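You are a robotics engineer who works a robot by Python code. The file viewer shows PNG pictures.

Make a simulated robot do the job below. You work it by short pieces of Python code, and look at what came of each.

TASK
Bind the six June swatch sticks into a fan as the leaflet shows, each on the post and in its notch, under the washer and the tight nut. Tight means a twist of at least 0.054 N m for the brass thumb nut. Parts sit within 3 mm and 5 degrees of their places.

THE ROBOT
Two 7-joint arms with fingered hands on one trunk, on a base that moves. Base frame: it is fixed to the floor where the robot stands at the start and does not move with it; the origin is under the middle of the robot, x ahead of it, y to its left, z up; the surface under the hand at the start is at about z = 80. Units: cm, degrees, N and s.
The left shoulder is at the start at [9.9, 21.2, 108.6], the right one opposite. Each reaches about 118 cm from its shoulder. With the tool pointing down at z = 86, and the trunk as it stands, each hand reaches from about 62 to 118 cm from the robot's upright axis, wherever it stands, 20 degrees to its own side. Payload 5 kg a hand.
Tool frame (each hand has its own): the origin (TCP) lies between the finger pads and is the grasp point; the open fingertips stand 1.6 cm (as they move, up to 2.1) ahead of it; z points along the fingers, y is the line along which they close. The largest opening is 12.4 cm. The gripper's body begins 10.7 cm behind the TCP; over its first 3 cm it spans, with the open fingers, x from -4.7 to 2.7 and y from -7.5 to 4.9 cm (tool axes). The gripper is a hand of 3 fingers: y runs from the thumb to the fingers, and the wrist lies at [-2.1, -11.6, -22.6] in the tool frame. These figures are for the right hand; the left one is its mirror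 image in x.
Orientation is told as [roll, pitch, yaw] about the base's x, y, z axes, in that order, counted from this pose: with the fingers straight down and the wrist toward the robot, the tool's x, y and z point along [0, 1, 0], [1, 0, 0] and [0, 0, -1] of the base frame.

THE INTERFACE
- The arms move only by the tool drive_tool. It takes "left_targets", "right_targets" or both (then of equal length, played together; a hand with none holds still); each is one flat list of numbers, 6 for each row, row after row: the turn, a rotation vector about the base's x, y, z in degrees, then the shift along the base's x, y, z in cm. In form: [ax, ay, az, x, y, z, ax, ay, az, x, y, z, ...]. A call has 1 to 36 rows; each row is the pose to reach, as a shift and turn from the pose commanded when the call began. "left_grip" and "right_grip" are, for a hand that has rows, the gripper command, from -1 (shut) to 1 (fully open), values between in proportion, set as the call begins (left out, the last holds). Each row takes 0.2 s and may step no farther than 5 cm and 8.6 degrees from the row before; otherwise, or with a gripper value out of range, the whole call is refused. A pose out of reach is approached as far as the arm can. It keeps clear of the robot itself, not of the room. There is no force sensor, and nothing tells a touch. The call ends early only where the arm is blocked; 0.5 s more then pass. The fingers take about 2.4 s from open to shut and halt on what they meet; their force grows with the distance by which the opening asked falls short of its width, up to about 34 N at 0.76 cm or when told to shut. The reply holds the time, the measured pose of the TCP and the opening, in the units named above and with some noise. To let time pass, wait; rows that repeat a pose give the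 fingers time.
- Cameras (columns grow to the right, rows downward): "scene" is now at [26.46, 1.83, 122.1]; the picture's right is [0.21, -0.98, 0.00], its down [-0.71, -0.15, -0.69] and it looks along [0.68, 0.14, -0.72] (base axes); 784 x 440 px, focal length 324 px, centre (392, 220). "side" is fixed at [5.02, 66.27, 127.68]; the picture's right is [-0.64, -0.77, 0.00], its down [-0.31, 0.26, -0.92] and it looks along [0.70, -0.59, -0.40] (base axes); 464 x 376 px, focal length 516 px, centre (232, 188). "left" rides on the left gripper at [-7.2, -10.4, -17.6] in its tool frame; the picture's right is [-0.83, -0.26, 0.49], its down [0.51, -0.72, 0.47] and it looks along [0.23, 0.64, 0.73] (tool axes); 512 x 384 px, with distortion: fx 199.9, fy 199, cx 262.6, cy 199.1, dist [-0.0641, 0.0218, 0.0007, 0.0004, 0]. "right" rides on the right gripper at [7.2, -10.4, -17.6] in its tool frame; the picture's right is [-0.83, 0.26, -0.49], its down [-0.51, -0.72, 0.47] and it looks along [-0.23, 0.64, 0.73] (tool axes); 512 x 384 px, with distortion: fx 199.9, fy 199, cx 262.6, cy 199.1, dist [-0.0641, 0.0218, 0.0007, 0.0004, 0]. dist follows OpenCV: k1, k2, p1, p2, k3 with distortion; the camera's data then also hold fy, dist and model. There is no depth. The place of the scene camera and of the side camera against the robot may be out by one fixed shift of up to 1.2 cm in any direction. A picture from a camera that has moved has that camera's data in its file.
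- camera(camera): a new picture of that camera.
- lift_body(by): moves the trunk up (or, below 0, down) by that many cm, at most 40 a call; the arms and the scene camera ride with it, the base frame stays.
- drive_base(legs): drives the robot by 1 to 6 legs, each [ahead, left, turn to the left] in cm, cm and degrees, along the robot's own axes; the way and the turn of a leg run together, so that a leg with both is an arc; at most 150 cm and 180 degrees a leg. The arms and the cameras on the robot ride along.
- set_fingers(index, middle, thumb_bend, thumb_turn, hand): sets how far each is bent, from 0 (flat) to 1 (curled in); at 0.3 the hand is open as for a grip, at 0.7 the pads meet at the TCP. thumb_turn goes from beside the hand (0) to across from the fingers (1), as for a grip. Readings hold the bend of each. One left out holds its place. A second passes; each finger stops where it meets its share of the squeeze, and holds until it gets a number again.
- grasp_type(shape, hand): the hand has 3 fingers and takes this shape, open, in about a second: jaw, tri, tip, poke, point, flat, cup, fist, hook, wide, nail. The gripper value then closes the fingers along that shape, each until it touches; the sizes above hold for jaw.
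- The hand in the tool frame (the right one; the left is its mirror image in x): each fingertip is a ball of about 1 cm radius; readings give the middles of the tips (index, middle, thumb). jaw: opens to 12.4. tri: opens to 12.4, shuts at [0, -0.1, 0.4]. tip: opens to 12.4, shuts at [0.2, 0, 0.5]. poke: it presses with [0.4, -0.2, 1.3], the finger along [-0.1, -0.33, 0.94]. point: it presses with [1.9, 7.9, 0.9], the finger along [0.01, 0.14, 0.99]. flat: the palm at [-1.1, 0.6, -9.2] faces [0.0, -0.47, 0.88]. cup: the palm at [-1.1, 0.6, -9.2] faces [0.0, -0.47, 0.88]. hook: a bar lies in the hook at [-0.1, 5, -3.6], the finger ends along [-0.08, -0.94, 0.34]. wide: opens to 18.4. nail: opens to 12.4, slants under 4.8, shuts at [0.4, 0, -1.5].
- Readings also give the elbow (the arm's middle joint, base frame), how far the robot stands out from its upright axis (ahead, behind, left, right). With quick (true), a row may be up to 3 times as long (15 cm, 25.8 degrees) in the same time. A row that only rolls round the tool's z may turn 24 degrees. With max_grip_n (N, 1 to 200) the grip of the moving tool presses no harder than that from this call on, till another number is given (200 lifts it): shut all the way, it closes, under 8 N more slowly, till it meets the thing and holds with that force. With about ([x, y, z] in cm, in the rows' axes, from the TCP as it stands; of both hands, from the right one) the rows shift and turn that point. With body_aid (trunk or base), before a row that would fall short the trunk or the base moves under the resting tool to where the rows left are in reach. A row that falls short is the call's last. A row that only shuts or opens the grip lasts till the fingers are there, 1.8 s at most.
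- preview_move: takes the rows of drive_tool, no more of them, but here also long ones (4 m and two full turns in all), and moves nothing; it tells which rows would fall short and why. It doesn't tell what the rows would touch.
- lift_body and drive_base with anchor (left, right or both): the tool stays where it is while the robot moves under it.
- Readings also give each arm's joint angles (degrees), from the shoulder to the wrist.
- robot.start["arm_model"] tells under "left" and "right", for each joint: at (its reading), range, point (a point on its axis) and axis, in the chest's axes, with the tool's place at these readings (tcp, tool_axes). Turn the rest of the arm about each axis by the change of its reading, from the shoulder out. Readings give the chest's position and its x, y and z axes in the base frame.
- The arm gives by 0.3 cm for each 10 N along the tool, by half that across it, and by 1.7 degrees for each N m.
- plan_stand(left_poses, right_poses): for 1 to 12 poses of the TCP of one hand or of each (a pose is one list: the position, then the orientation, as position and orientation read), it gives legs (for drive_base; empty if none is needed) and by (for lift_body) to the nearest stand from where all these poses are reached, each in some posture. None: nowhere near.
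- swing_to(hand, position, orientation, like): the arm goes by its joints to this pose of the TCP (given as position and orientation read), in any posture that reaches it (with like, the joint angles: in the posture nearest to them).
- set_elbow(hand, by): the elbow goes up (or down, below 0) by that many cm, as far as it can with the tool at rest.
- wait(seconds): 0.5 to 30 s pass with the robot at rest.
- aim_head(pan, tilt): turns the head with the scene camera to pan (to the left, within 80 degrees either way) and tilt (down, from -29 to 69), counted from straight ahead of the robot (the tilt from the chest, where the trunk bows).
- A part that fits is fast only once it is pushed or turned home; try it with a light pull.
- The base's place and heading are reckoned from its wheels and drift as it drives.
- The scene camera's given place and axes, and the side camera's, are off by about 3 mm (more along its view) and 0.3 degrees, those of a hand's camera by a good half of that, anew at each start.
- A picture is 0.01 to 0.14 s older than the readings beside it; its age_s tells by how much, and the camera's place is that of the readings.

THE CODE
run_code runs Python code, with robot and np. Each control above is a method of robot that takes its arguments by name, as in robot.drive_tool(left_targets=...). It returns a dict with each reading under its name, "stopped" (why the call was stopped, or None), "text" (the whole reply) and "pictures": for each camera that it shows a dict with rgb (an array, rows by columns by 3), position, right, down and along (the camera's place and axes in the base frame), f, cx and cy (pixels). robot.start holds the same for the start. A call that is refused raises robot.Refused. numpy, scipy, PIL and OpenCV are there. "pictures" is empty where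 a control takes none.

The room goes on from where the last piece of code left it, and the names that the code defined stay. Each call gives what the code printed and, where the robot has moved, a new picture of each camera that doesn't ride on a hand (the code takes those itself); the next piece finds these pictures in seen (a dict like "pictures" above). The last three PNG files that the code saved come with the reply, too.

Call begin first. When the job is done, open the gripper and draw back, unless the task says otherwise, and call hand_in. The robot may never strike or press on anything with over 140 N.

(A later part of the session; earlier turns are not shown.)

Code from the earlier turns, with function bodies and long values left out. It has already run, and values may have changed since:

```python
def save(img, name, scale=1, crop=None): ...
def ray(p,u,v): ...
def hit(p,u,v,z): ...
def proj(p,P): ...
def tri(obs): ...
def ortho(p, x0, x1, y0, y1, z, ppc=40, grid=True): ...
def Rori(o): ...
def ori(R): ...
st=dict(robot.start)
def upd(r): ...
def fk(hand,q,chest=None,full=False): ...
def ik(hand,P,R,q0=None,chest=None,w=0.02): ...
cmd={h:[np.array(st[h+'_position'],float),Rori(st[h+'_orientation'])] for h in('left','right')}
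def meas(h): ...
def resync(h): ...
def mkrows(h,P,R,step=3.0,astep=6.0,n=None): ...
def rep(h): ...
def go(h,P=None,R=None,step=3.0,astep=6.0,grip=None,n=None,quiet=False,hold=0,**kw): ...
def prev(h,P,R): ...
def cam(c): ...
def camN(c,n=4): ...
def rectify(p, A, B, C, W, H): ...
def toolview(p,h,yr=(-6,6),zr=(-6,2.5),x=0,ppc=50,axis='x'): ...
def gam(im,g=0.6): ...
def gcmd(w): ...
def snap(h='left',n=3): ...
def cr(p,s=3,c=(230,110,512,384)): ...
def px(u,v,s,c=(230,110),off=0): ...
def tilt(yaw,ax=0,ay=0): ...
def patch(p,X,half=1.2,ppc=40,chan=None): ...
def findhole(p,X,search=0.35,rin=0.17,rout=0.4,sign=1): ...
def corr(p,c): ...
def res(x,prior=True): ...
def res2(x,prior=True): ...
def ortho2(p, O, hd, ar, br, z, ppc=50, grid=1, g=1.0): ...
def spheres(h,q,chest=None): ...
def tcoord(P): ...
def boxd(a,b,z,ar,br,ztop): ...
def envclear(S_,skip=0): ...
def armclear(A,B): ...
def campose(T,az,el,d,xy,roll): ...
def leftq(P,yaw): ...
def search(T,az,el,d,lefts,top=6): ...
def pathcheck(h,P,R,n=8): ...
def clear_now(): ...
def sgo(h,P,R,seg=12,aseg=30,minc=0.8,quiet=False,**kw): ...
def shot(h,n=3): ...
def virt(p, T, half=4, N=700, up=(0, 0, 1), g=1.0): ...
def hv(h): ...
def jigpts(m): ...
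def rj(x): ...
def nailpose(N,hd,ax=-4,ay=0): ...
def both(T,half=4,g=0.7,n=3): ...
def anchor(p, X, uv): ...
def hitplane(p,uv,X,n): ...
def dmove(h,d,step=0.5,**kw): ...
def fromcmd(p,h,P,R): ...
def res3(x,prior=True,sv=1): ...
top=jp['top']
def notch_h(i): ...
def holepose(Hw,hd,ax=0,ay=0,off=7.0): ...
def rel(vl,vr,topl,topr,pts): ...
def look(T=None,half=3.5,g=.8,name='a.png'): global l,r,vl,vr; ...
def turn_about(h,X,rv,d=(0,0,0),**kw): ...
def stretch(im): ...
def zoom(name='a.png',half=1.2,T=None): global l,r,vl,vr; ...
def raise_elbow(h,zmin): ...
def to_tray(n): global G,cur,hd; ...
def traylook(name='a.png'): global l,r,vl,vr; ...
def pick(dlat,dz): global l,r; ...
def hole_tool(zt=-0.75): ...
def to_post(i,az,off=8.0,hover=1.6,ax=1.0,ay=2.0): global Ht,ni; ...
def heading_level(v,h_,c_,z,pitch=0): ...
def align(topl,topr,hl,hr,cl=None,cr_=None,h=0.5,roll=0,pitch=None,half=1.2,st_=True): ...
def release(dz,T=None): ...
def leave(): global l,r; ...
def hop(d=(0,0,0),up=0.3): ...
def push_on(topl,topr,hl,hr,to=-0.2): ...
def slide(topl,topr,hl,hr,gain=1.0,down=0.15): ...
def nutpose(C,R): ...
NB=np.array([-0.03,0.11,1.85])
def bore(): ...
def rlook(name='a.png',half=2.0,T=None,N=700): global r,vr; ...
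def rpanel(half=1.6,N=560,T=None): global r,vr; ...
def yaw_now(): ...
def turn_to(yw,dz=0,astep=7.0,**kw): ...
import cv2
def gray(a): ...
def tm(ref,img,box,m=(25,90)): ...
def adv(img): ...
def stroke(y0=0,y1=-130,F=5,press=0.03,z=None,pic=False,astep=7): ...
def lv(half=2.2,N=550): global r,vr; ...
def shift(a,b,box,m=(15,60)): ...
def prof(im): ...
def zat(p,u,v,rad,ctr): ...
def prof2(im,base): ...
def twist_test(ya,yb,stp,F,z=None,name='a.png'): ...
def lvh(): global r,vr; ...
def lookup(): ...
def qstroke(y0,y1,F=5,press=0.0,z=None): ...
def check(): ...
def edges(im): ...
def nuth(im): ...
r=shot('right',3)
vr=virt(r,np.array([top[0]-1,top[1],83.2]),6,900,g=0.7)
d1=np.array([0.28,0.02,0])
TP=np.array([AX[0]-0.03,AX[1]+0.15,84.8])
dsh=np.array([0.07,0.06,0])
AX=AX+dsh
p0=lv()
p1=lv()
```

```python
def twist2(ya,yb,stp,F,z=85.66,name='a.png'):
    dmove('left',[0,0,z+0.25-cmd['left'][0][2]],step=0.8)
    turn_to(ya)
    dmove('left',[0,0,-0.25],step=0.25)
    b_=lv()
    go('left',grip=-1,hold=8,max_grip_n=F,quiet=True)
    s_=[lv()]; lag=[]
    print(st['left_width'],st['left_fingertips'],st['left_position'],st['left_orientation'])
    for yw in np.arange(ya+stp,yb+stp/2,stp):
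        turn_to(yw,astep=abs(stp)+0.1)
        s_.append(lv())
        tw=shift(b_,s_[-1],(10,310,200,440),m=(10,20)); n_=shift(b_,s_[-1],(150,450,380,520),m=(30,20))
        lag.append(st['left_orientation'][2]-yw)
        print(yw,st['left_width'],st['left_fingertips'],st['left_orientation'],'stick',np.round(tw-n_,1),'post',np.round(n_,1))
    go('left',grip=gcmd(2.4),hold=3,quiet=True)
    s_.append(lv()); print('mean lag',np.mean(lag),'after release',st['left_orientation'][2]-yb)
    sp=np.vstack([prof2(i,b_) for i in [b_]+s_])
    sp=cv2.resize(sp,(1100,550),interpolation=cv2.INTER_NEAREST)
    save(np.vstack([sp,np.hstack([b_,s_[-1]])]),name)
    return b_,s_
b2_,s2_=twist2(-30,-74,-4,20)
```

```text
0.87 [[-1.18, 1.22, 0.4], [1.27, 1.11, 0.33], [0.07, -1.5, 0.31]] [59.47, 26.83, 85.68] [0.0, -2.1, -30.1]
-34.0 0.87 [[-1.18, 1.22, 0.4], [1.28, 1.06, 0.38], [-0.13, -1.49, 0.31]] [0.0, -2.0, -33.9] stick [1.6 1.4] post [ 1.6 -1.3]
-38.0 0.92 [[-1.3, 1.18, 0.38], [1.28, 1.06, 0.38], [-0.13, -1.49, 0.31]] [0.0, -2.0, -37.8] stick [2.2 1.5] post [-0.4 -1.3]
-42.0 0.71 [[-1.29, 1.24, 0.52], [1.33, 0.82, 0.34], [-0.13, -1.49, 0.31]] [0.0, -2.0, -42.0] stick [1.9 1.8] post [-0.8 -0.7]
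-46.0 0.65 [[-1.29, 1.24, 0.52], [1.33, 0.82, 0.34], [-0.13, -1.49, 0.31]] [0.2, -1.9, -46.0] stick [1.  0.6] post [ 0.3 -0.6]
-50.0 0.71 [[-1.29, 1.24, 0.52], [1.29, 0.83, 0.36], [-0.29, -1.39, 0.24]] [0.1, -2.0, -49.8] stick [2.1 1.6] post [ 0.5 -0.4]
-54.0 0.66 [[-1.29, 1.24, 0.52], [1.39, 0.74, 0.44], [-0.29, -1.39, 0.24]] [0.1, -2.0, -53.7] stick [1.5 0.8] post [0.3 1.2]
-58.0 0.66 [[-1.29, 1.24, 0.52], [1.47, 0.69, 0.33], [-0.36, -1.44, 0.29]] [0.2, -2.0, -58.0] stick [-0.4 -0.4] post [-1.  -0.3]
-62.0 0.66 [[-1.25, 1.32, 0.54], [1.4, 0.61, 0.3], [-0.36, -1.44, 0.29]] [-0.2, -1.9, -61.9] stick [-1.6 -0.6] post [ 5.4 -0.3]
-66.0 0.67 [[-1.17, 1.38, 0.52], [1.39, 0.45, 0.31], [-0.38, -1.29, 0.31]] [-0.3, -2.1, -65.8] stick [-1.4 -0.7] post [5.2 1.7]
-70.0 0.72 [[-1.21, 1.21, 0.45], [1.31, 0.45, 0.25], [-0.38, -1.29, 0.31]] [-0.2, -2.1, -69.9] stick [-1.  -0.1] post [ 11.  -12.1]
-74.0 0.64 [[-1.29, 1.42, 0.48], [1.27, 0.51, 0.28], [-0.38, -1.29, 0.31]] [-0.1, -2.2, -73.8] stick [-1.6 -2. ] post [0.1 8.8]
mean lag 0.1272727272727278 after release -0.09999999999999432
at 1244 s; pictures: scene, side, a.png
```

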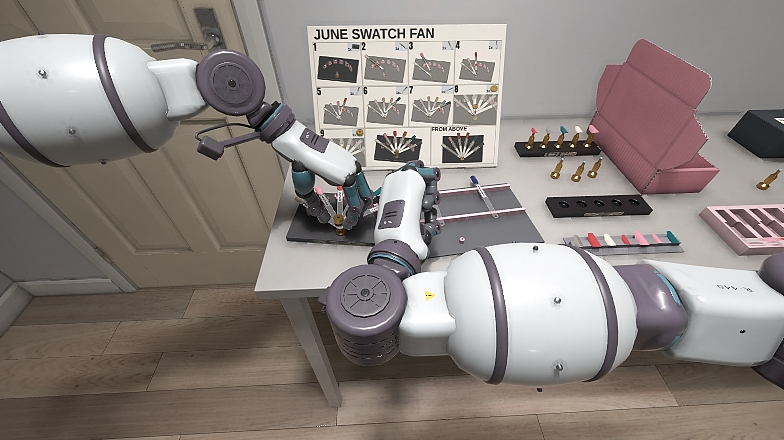

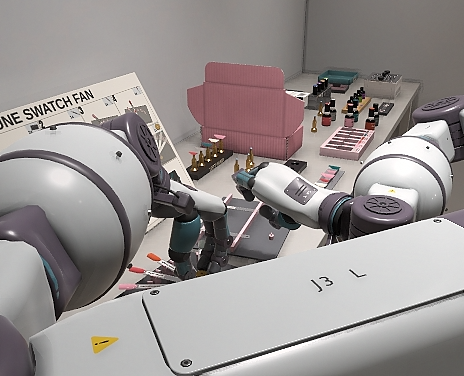

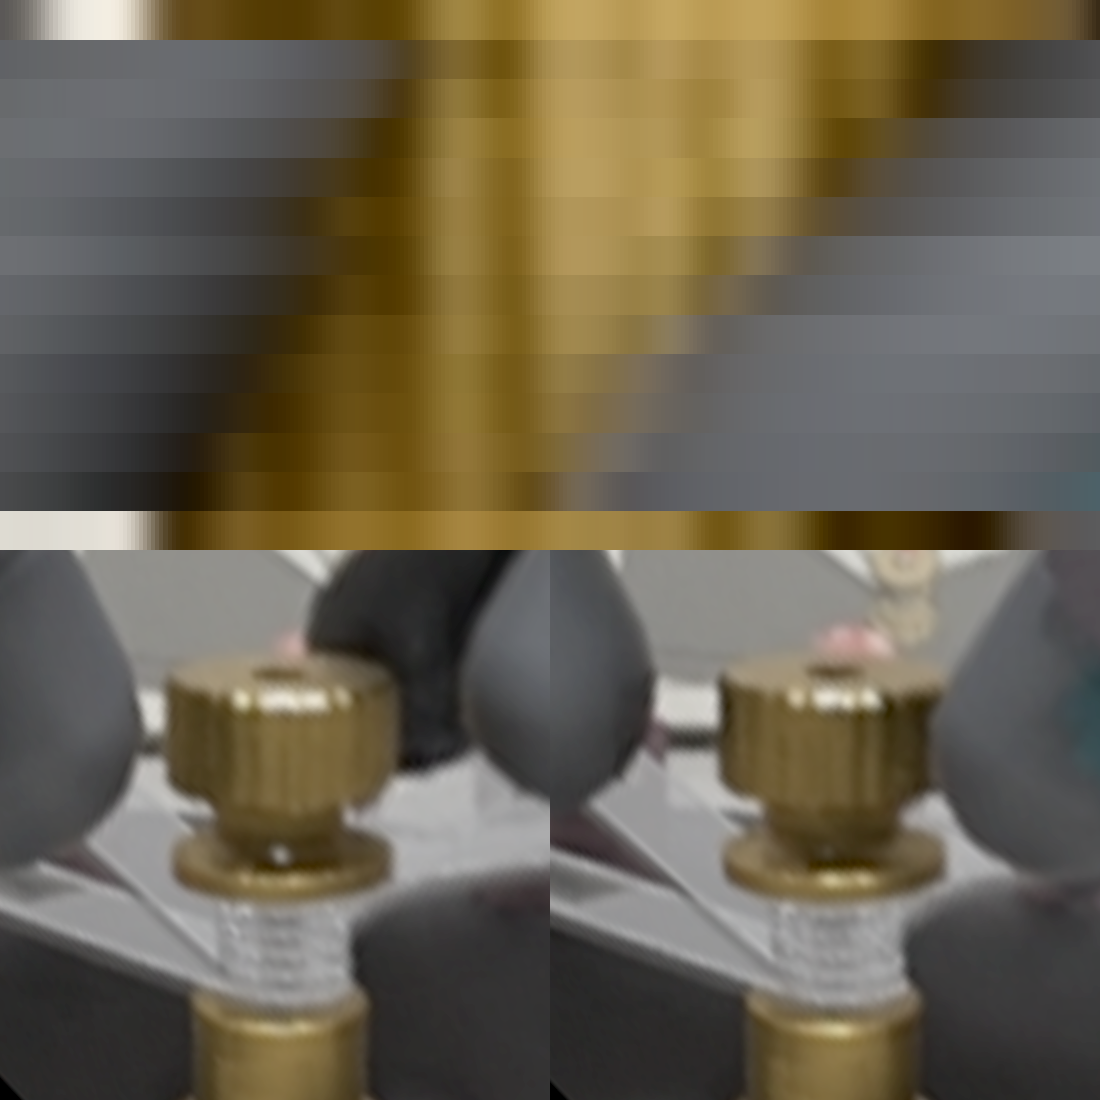

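```python
dmove('left',[0,0,85.95-cmd['left'][0][2]],step=0.3)
turn_to(-59); dmove('left',[0,0,1.5],step=0.6); q0_=lv()
dmove('left',[0,0,-1.5],step=0.6)
turn_to(-25)
dmove('left',[0,0,-0.3],step=0.3)
go('left',grip=-1,hold=8,max_grip_n=26,quiet=True)
print(st['left_width'],st['left_fingertips'],st['left_position'],st['left_orientation'])
for yw in (-45,-65,-85):
    turn_to(yw,astep=5)
    print(yw,st['left_width'],st['left_fingertips'],st['left_position'],st['left_orientation'])
    if abs(st['left_fingertips'][2][0])>0.7: break
q1_=lv()
go('left',grip=gcmd(2.8),hold=4,quiet=True)
print(st['left_orientation'])
dmove('left',[0,0,1.8],step=0.5); turn_to(-59)
q2_=lv()
print('post',shift(q0_,q2_,(150,450,380,520),m=(60,20)),'nut',shift(q0_,q2_,(160,100,400,260),m=(60,20)))
save(np.hstack([q0_,q1_,q2_]),'a.png')
```

```text
0.5 [[-1.31, 1.09, 0.44], [1.27, 0.79, 0.32], [0.05, -1.41, 0.3]] [59.38, 26.72, 85.57] [0.0, -2.1, -25.0]
-45 0.45 [[-1.25, 1.3, 0.49], [1.31, 0.56, 0.27], [-0.23, -1.6, 0.32]] [59.43, 26.78, 85.57] [0.3, -2.0, -44.9]
-65 0.25 [[-1.36, 1.18, 0.59], [1.28, 0.37, 0.16], [0.06, -1.3, 0.26]] [59.39, 26.92, 85.62] [0.0, -1.9, -65.0]
-85 0.17 [[-1.45, 1.27, 0.63], [1.39, 0.03, 0.2], [-0.17, -1.2, 0.32]] [59.61, 27.1, 85.64] [0.0, -2.5, -84.8]
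[0.4, -3.0, -84.5]
post [ 60 -20] nut [-27.678  20.   ]
at 1262 s; pictures: scene, side, a.png
```

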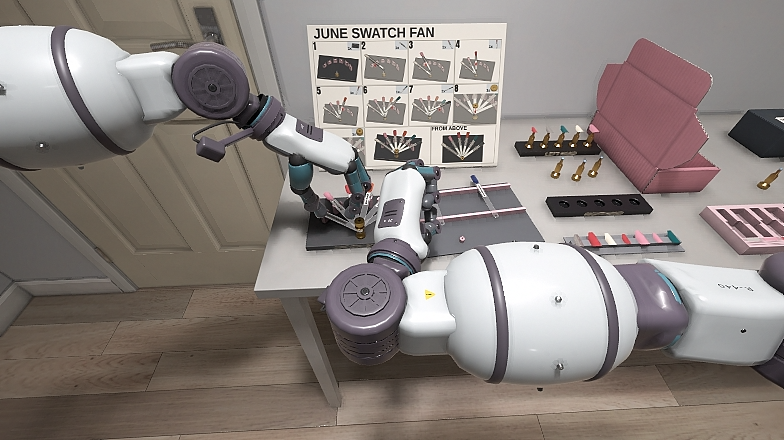

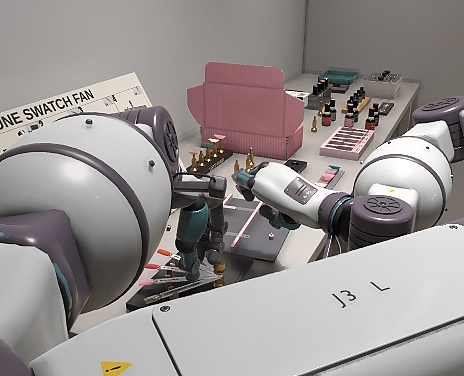

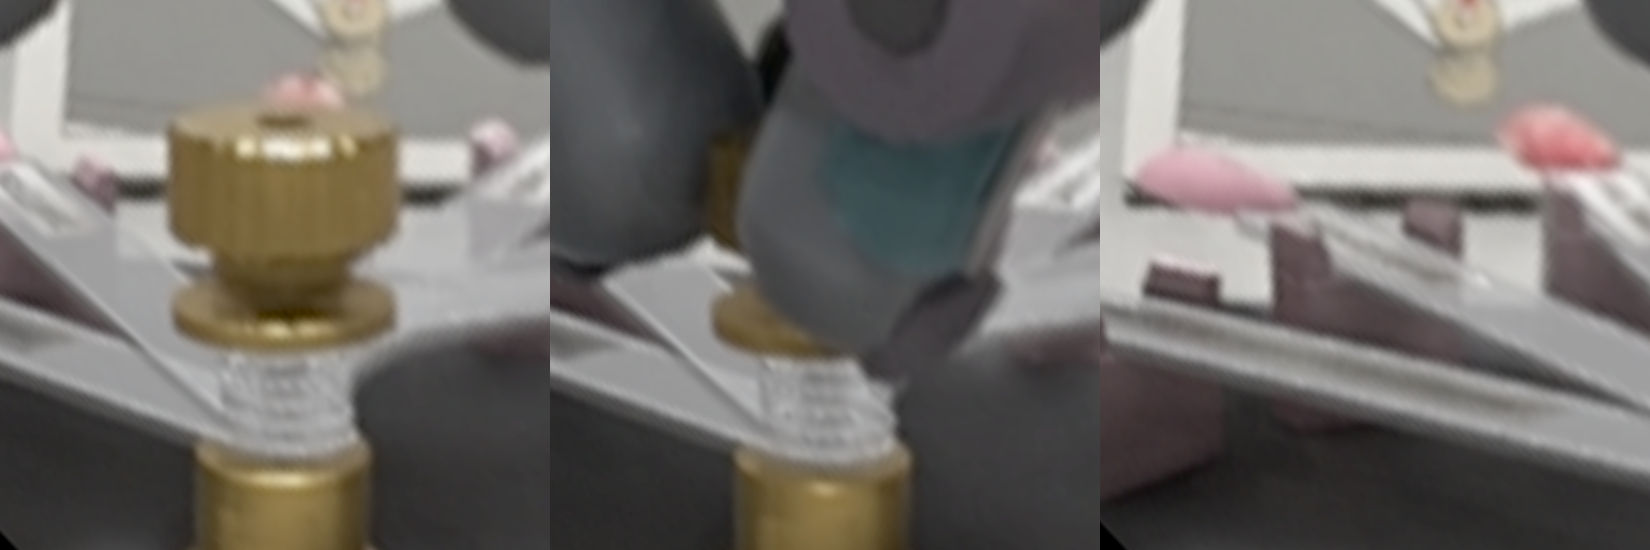

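```python
print(st['text'])
l=shot('left',3); r=shot('right',3)
Tj=np.array([62.0,24.5,83.5])
vl=virt(l,Tj,10,800,g=0.8); vr=virt(r,Tj,9,800,g=0.8)
save(np.hstack([vl['rgb'],vr['rgb']]),'a.png')
sc=robot.camera(camera='scene')['pictures']['scene']; sd=robot.camera(camera='side')['pictures']['side']
v1=virt(sc,Tj,14,800,g=0.8); v2=virt(sd,Tj,14,800,g=0.8)
save(np.hstack([v1['rgb'],v2['rgb']]),'b.png')
```

```text
t: 1261.7
left_position: [59.42, 26.79, 87.5]
left_orientation: [0.1, -2.0, -59.1]
left_width: 2.93
left_shape: tri
left_bend: [0.61, 0.6, 0.6, 1.0]
left_fingertips: [[-1.28, 2.42, 0.49], [1.17, 2.42, 0.47], [0.02, -2.53, 0.24]]
left_joint angles: [116.0, 79.4, -84.1, 125.2, 98.1, -51.1, -17.4]
left_elbow: [21.66, 67.47, 110.78]
right_position: [64.88, 10.5, 90.43]
right_orientation: [-41.8, -45.0, 31.5]
right_width: 1.47
right_shape: nail
right_bend: [0.73, 0.93, 0.5, 1.0]
right_fingertips: [[0.49, 1.73, -1.36], [-1.31, -0.38, -5.66], [0.27, -1.92, -1.65]]
right_joint angles: [107.6, 16.0, -100.2, 127.2, -21.4, -113.5, 63.7]
right_elbow: [53.91, -30.73, 97.49]
left joints allow a turn about the tool's z of: [180.0, -160.0]
trunk travel left (down, up): [-31.0, 25.3]
robot x, y, heading: [-0.05, -0.09, -0.1]
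stands out: [67.1, 29.2, 75.8, 39.2]
chest position: [7.68, -0.01, 113.21]
chest axes: [[0.8244, 0.0, -0.566], [0.0, 1.0, 0.0001], [0.566, -0.0001, 0.8244]]
head pan, tilt: [21.9, 46.0]
at 1262 s; pictures: a.png, b.png
```

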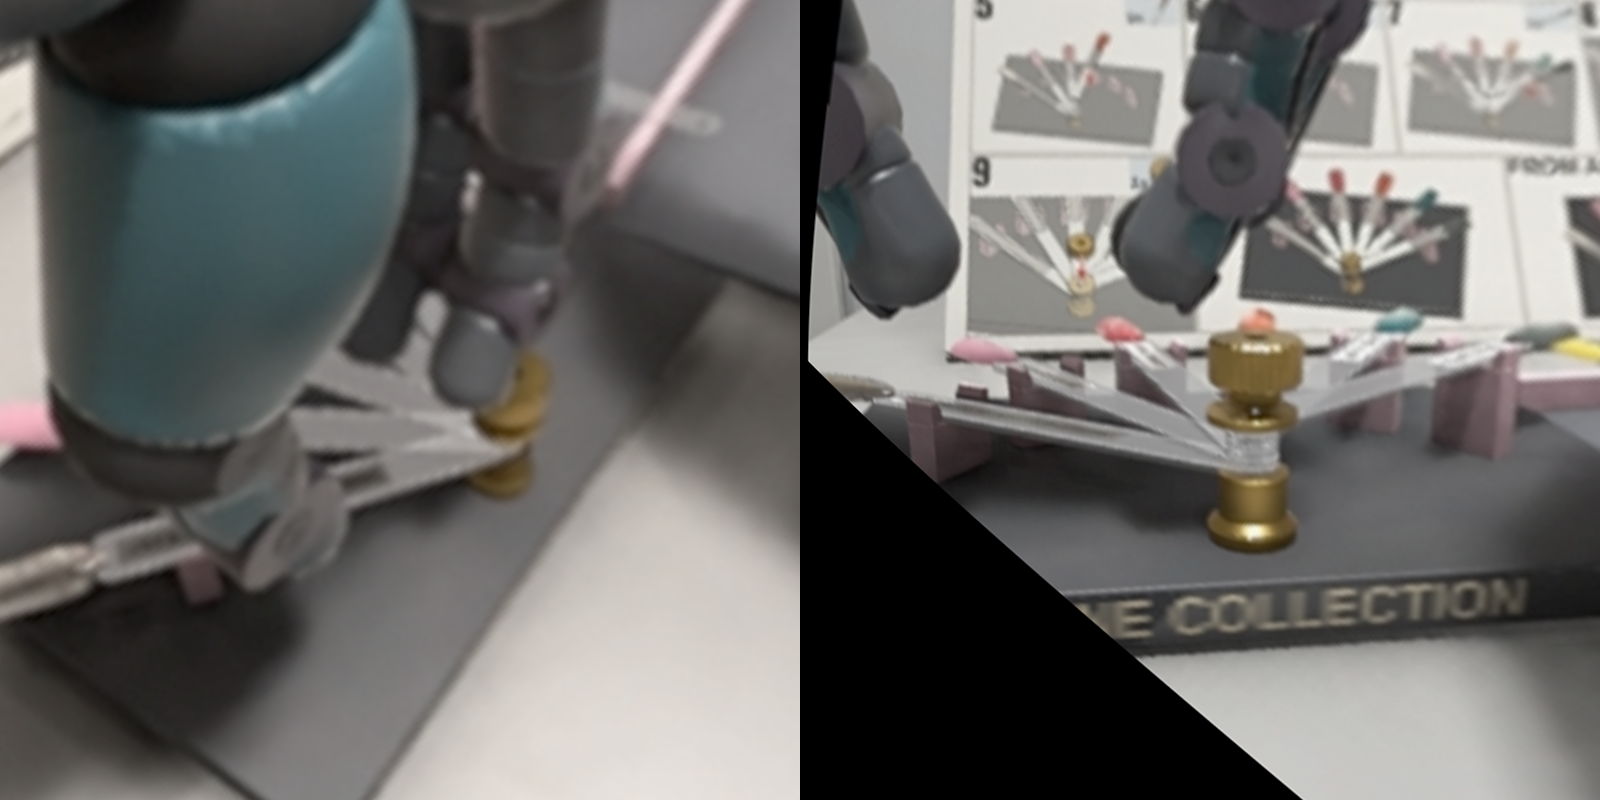

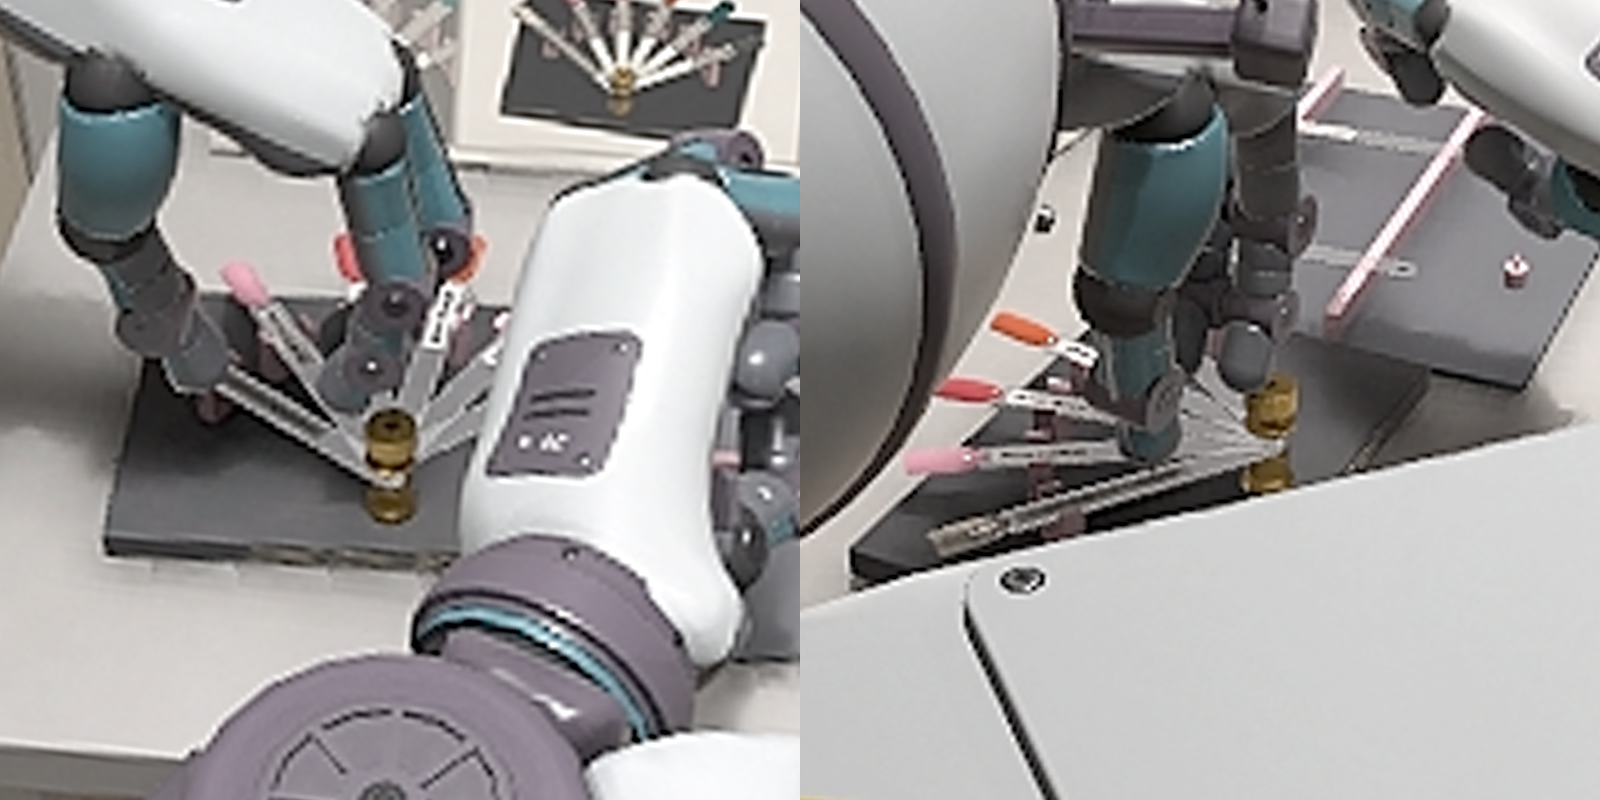

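```python
dmove('left',[0,0,7],step=1.5)
sgo('right',cmd['right'][0]+np.array([0,-4,9]),cmd['right'][1])
Pc4,Rc4=campose(np.array([64.5,17.0,82.0]),25,55,26,(-.6,-.4),110)
o_=ik('right',Pc4,Rc4); S_=spheres('right',o_[0]); print(Pc4,o_[1],envclear(S_,0).min(),armclear(spheres('left',st['left_joint angles']),S_))
sgo('right',[70,-12,104],Rori([-50,-30,38]))
l=shot('left',3)
sc=robot.camera(camera='scene')['pictures']['scene']; sd=robot.camera(camera='side')['pictures']['side']
Tj=np.array([66.0,14,81.5])
v1=virt(sc,Tj,22,1400,g=0.8)
save(v1['rgb'][300:1100],'b.png')
vl=virt(l,np.array([64,22,82.]),16,1000,g=0.8); save(vl['rgb'],'a.png')
```

```text
right pos [64.79  6.61 99.24] ori [-41.6, -44.9, 31.4] err [-0.04  0.   -0.13] [ 0.13  0.32 -0.12] w 1.47 elbow [51.63, -34.35, 93.94] q [100.8, 20.3, -82.4, 134.5, -22.5, -110.3, 46.4]
clear [14.9 16.5  9.6]
[70.248  5.609 94.766] 0.000687049486140175 10.767270714159952 7.258585381891718
right pos [ 69.99 -11.98 103.94] ori [-50.3, -29.9, 38.1] err [-0.01  0.02 -0.06] [-0.27 -0.08 -0.05] w 1.47 elbow [42.93, -53.42, 102.07] q [105.9, 46.7, -70.1, 140.4, 4.3, -93.2, 34.4]
clear [14.9 22.4 26.9]
at 1267 s; pictures: scene, side, b.png, a.png
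```

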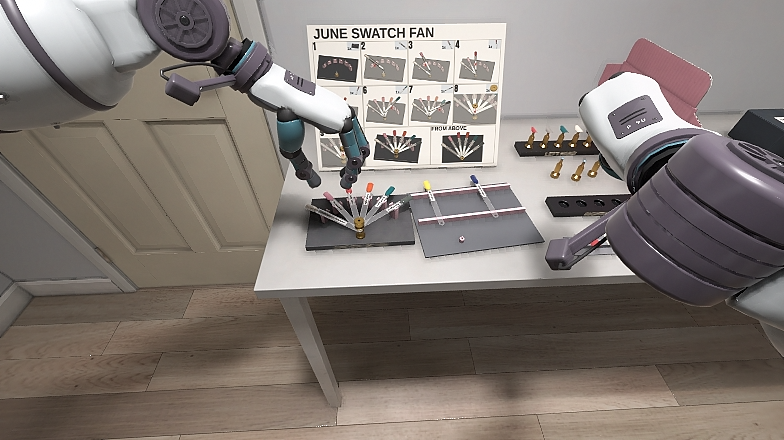

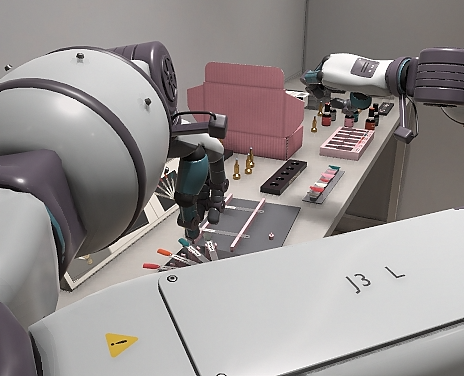

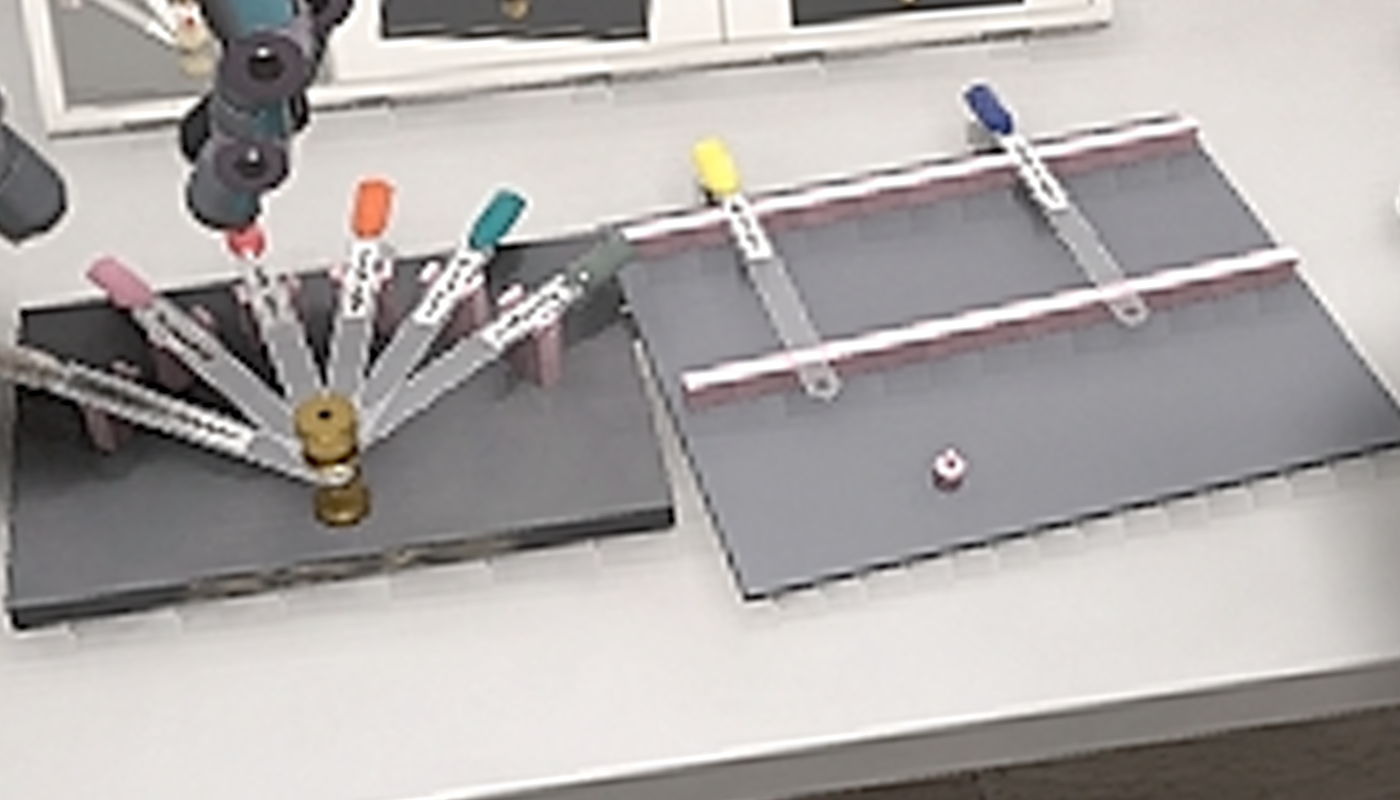

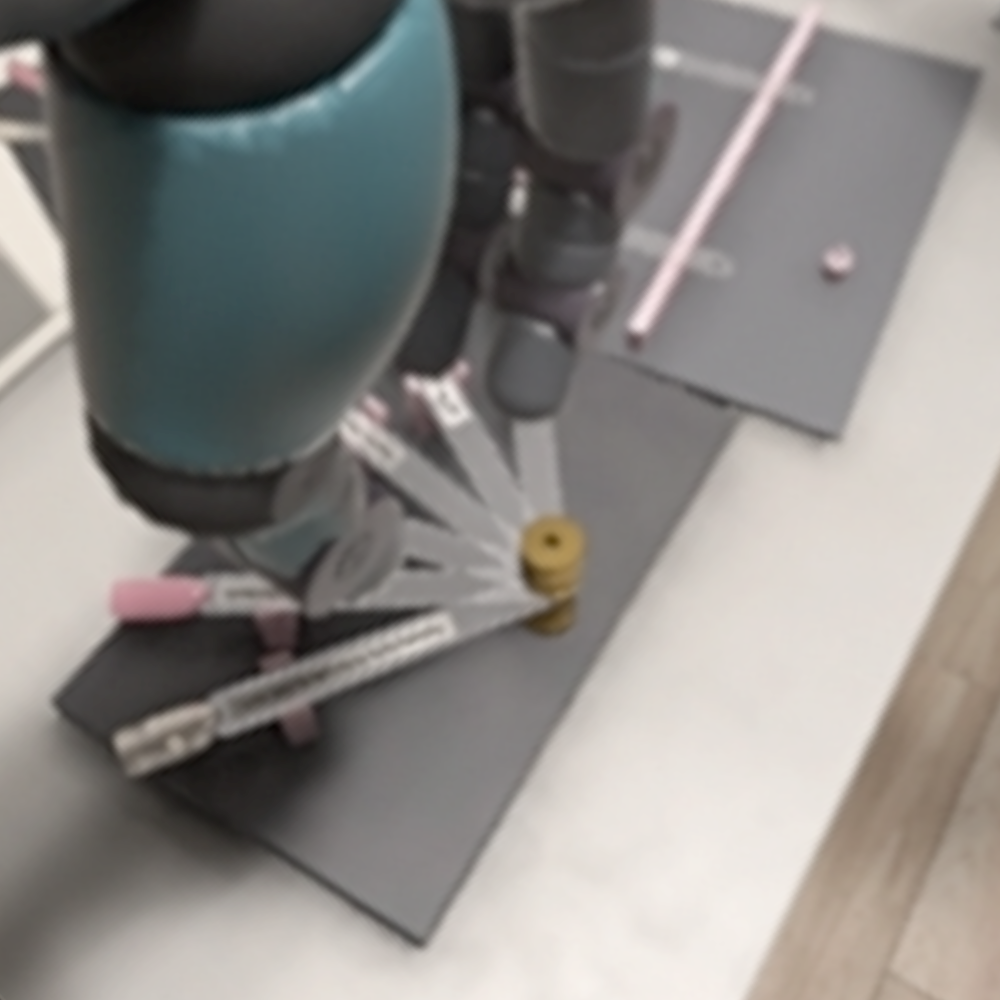

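```python
Xn=hit(vl,552,541,85.5); print('left cam',Xn,'scene',hit(v1,324,715,85.5), tri([(vl,552,541),(v1,324,715)]))
A_=hit(vl,423,940,81.32); B_=hit(vl,740,408,81.32); print(A_,B_,'heading',np.degrees(np.arctan2(*(A_-B_)[1::-1]))-90)
A_=hit(v1,8,906,81.32); B_=hit(v1,672,806,81.32); print(A_,B_,'heading',np.degrees(np.arctan2(*(A_-B_)[1::-1]))-90)
print('peg',hit(v1,950,763,81.0))
s0=robot.start['pictures']['scene']
v0=virt(s0,np.array([60,22,81.5]),22,1100,g=0.8); save(v0['rgb'][200:900],'a.png')
```

```text
left cam [60.122 22.76  85.5  ] scene [59.018 23.186 85.5  ] (array([59.525, 23.076, 85.638]), [array([ 2.85, 18.63]), array([  9.7 , -15.16])])
[53.913 30.784 81.32 ] [63.101 12.695 81.32 ] heading 26.925066505340737
[53.235 31.141 81.32 ] [61.684 13.723 81.32 ] heading 25.878593919169333
peg [65.798  5.966 81.   ]
at 1267 s; pictures: a.png
```

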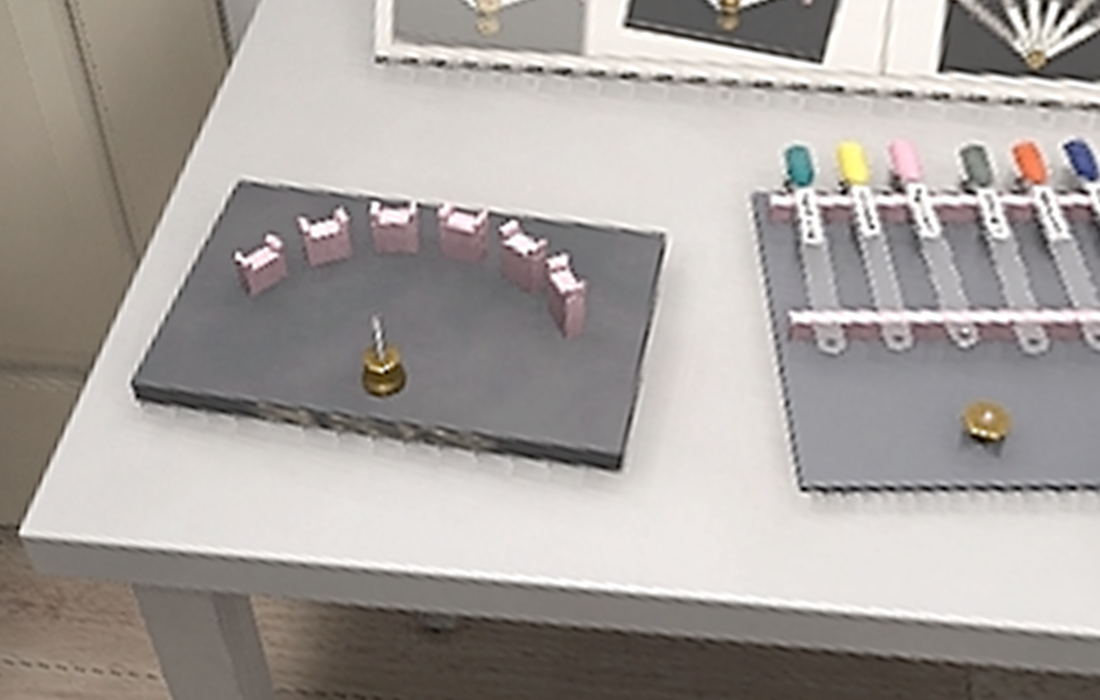

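```python
A_=hit(v0,133,582,81.32); B_=hit(v0,622,654,81.32); print(A_,B_,'start heading',np.degrees(np.arctan2(*(A_-B_)[1::-1]))-90, 'post',hit(v0,377,517,85.0))
AX=np.array([60.15,22.62,84.2])
Rn=cmd['left'][1]
Pt=np.array([AX[0],AX[1],0])-Rn@NB; Pt[2]=88.3
go('left',Pt+np.array([0,0,3]),Rn,step=1.5)
TN=np.array([59.7,24.7,84.6])
Pc3,Rc3=campose(TN,30,16,19,(-.95,-.5),120)
sgo('right',Pc3+np.array([0,-6,8]),Rc3)
sgo('right',Pc3,Rc3,step=1.5)
raise_elbow('right',96)
go('left',Pt,Rn,step=0.8)
TP=np.array([60.12,22.76,85.5])
look(TP,3.5)
```

```text
[50.192 35.204 81.32 ] [56.885 16.955 81.32 ] start heading 20.142870421009533 post [55.231 26.657 85.   ]
left pos [60.14 22.84 91.34] ori [0.1, -1.9, -59.3] err [0.05 0.05 0.04] [ 0.15 -0.06 -0.3 ] w 2.93 elbow [25.0, 66.5, 111.3] q [121.2, 75.1, -84.4, 126.0, 97.2, -54.0, -10.3]
right pos [64.12  1.55 98.82] ori [-41.9, -43.2, 31.5] err [-0.04 -0.44 -0.07] [ 0.05 -0.07 -0.23] w 1.47 elbow [49.64, -39.26, 93.86] q [99.7, 26.6, -80.7, 139.4, -20.5, -109.1, 45.4]
clear [11.8 17.5 11.7]
right pos [64.08  7.84 90.91] ori [-41.9, -43.1, 31.5] err [-0.08 -0.15  0.02] [ 0.    0.01 -0.23] w 1.47 elbow [44.44, -33.01, 81.66] q [82.5, 18.5, -77.7, 130.8, -37.0, -101.5, 38.5]
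clear [11.6  9.1  4.5]
left pos [59.95 23.04 88.29] ori [0.1, -2.0, -59.2] err [-0.14  0.25 -0.01] [ 0.07 -0.12 -0.2 ] w 2.93 elbow [24.93, 66.5, 110.7] q [118.2, 75.3, -85.4, 126.0, 94.8, -51.3, -11.0]
at 1275 s; pictures: scene, side, a.png
```

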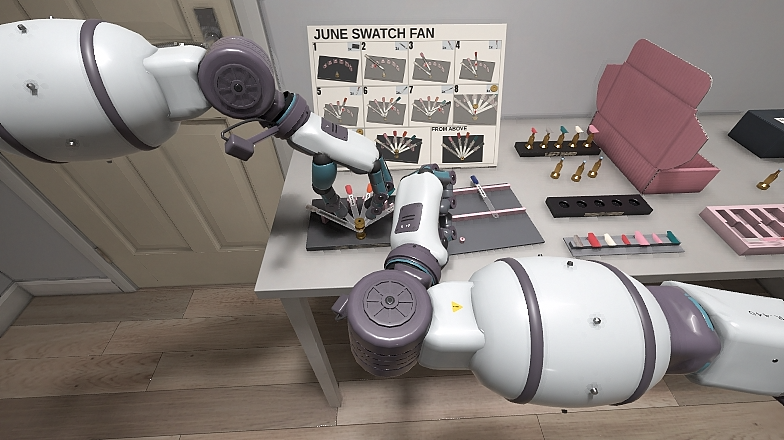

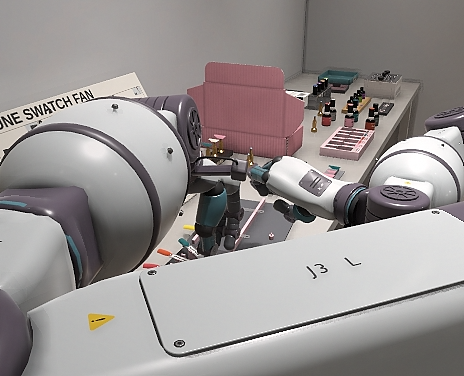

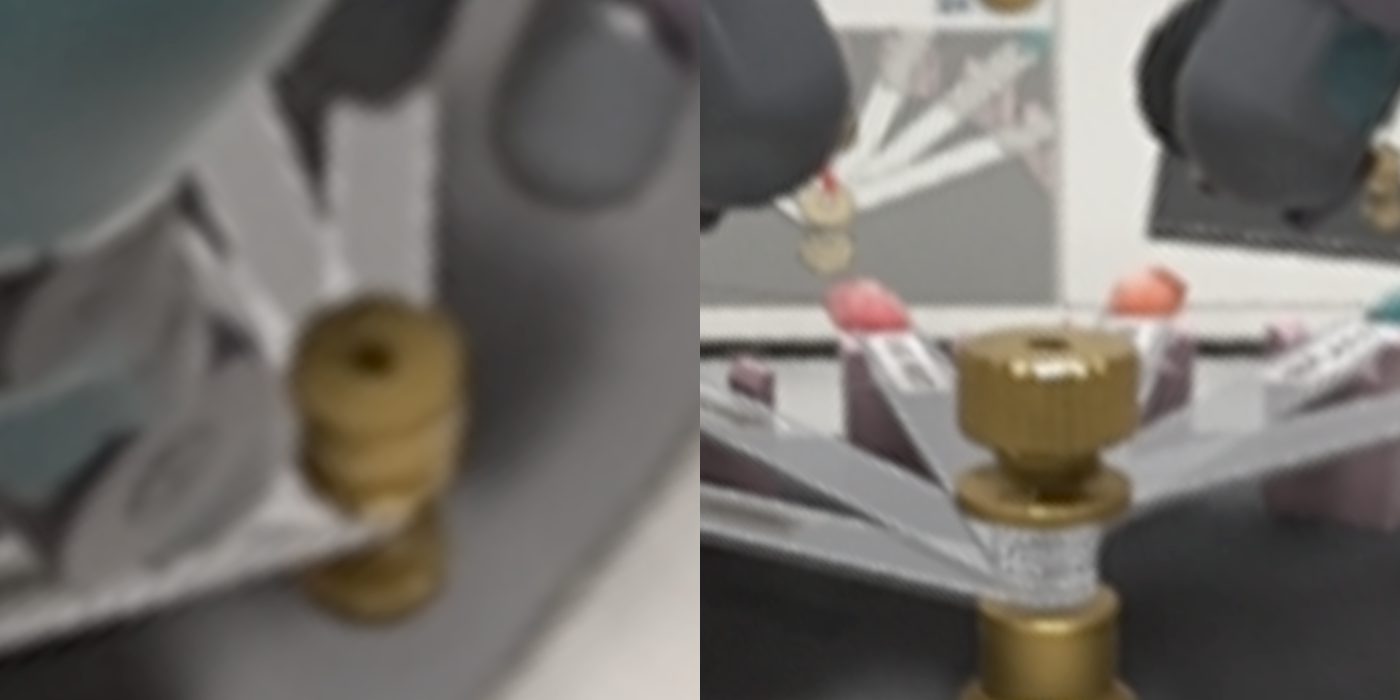

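```python
Pm,Rm=meas('left')
for z_ in (85.5,85.75):
    print(Rm.T@(hit(vl,375,358,z_)-Pm))
Xt=Rm.T@(hit(vl,375,358,85.72)-Pm)
Xc=Rm.T@(np.array([*hit(vl,375,358,85.72)[:2],Pm[2]-0.3])-Pm); print(Xc)
dsh=Rm@np.array([Xc[0]+0.03,0.26,0]); dsh[2]=0; print(dsh)
AX=AX+dsh
dmove('left',dsh+np.array([0,0,86.3-cmd['left'][0][2]]),step=0.5)
look(TP-np.array([0,0,0.5]),3.0)
```

```text
[-0.271  0.282  2.801]
[-0.359  0.149  2.546]
[-0.345  0.244  0.308]
[-0.137 -0.384  0.   ]
at 1277 s; pictures: scene, side, a.png
```

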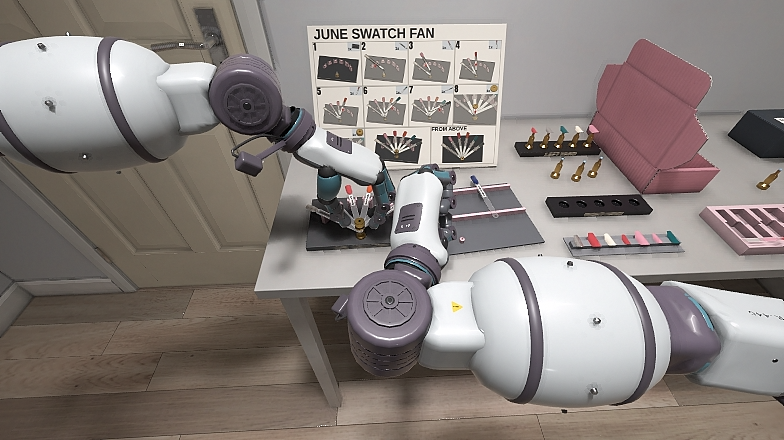

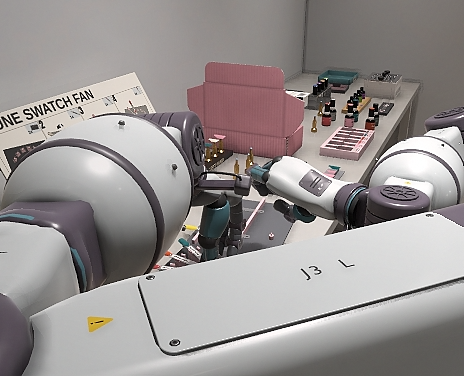

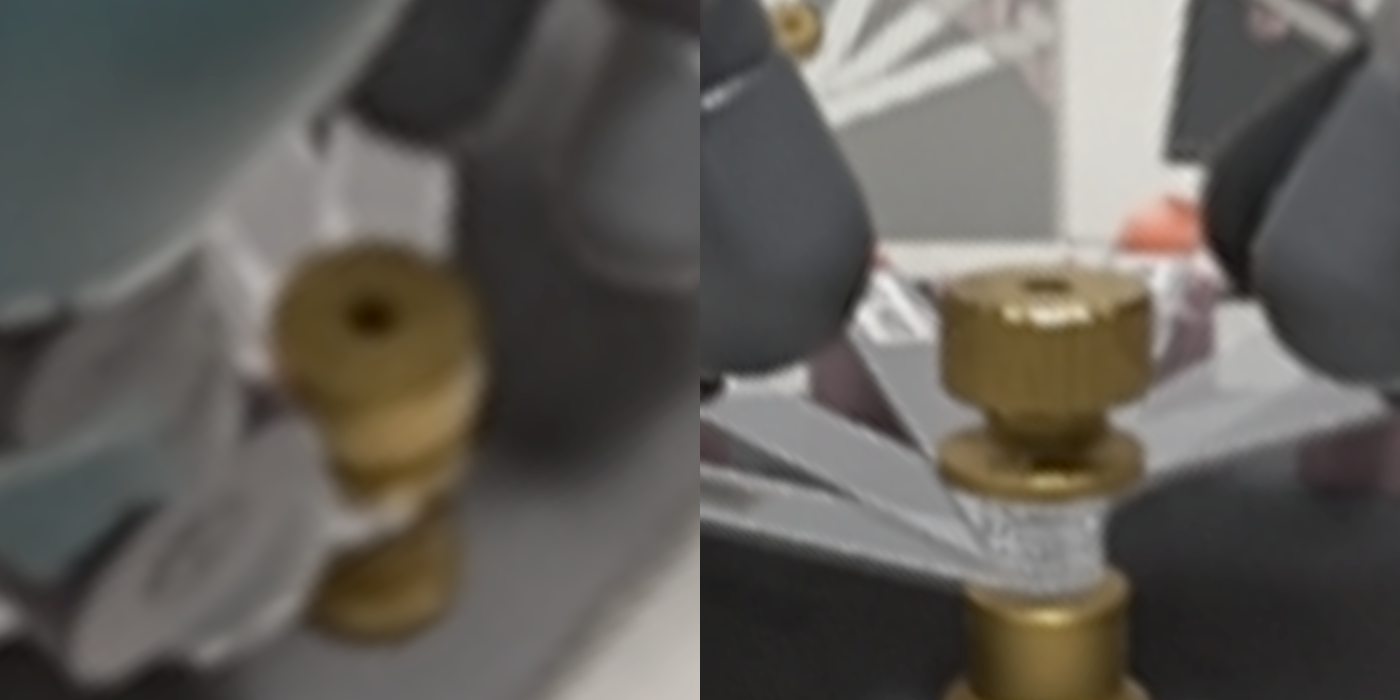

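```python
dsh=-0.14*hv(-59); AX=AX+dsh
dmove('left',dsh+np.array([0,0,-0.3]),step=0.3)
turn_to(-48)
dmove('left',[0,0,85.68-cmd['left'][0][2]],step=0.3)
go('left',grip=-1,hold=5,max_grip_n=8,quiet=True)
print(st['left_width'],st['left_fingertips'],st['left_position'],st['left_orientation'])
ims=[]
for k in range(3):
    d1=np.array([-0.25,1.4,0])
    X_=np.array([AX[0],AX[1],cmd['left'][0][2]])
    turn_about('left',X_,[0,0,-7.5],d=d1,step=0.15,astep=3); AX=AX+d1
    print(st['left_width'],st['left_fingertips'],st['left_position'],cmd['left'][0],st['left_orientation'])
    r=shot('right',2); ims.append(virt(r,np.array([AX[0],AX[1],83.8]),5,550,g=0.7)['rgb'])
    f_=np.array(st['left_fingertips'])
    if f_[:2,1].min()<0.6 or abs(f_[2,0])>0.5: print('fingers off centre'); break
save(np.hstack(ims),'a.png')
```

```text
0.62 [[-1.3, 1.11, 0.54], [1.21, 1.25, 0.5], [-0.01, -1.51, 0.36]] [59.98, 22.66, 85.51] [0.3, -2.0, -48.1]
0.66 [[-1.3, 1.25, 0.52], [1.32, 1.23, 0.48], [0.02, -1.43, 0.31]] [59.68, 23.85, 85.72] [59.618 23.917 85.68 ] [0.0, -2.0, -55.8]
0.79 [[-1.2, 1.3, 0.53], [1.32, 1.23, 0.48], [-0.02, -1.41, 0.34]] [59.42, 25.13, 85.64] [59.389 25.325 85.68 ] [0.0, -2.1, -62.9]
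0.8 [[-1.2, 1.3, 0.53], [1.32, 1.23, 0.48], [-0.02, -1.41, 0.34]] [59.26, 26.64, 85.68] [59.162 26.731 85.68 ] [0.1, -1.9, -70.3]
at 1289 s; pictures: scene, side, a.png
```

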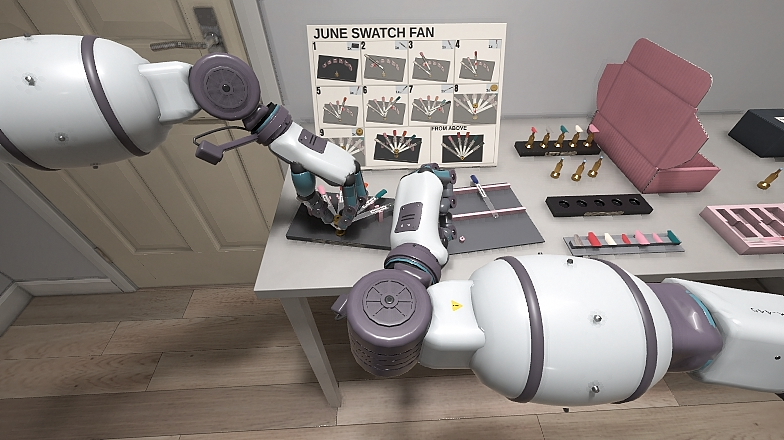

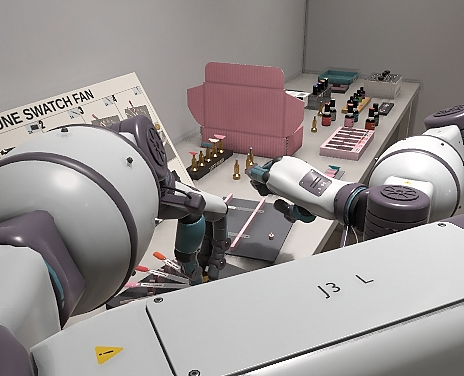

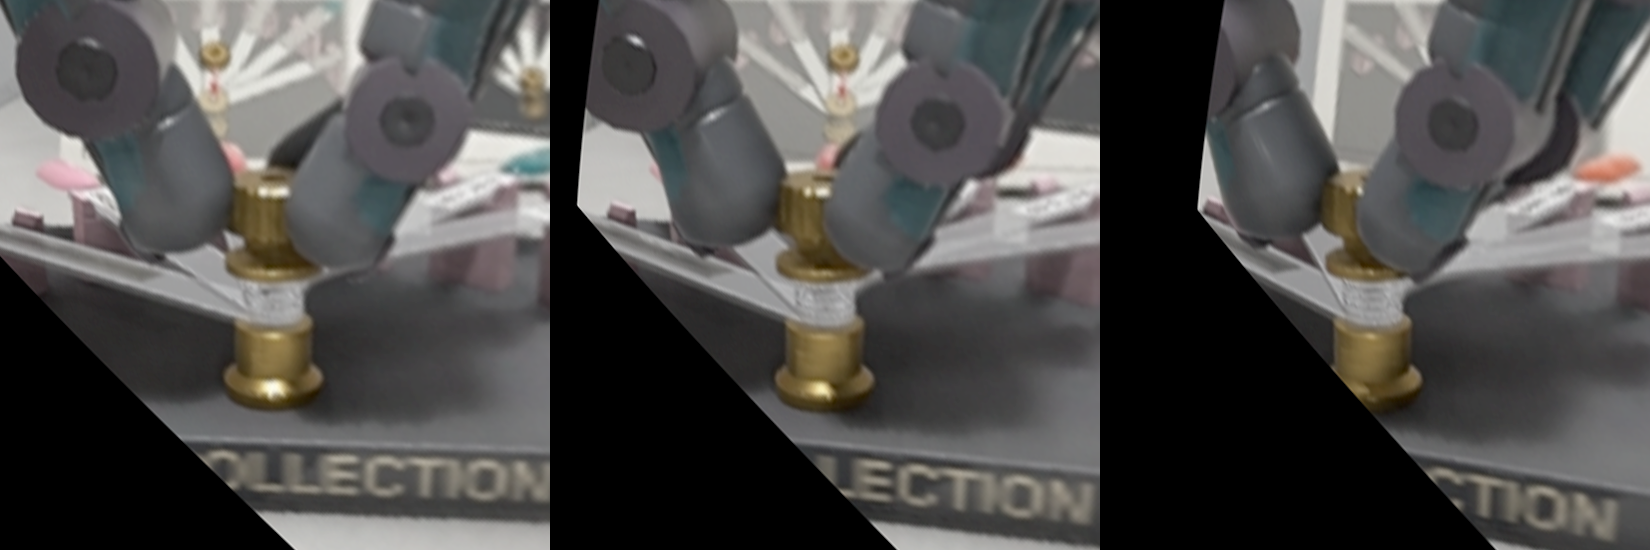

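```python
d1=np.array([0.05,-0.22,0]); dmove('left',d1,step=0.12); AX=AX+d1
print(st['left_width'],st['left_fingertips'],st['left_position'],cmd['left'][0])
go('left',grip=gcmd(2.4),hold=3,quiet=True)
print(st['left_orientation'],st['left_position'])
dmove('left',[0,0,1.7],step=0.5); turn_to(-59)
TW=np.array([AX[0]-0.03,AX[1]+0.15,84.1]); print(TW)
Pc2,Rc2=campose(TW,30,3,17,(-.95,-.5),112)
sgo('right',Pc2,Rc2,step=1.0,astep=3.0)
raise_elbow('right',95)
look(TW+np.array([0,0,0.3]),2.6)
```

```text
0.82 [[-1.2, 1.3, 0.53], [1.32, 1.1, 0.53], [-0.07, -1.47, 0.26]] [59.26, 26.59, 85.67] [59.212 26.511 85.68 ]
[0.1, -1.8, -70.3] [59.25, 26.65, 85.68]
[59.211 26.486 84.1  ]
right pos [63.8  10.78 91.51] ori [-56.4, -54.9, 44.2] err [-0.16 -0.12  0.12] [0.05 0.11 0.12] w 1.47 elbow [50.54, -31.82, 90.33] q [97.4, 17.2, -98.5, 125.8, -45.8, -107.9, 53.5]
clear [7.7 5.2 5.8]
at 1295 s; pictures: scene, side, a.png
```

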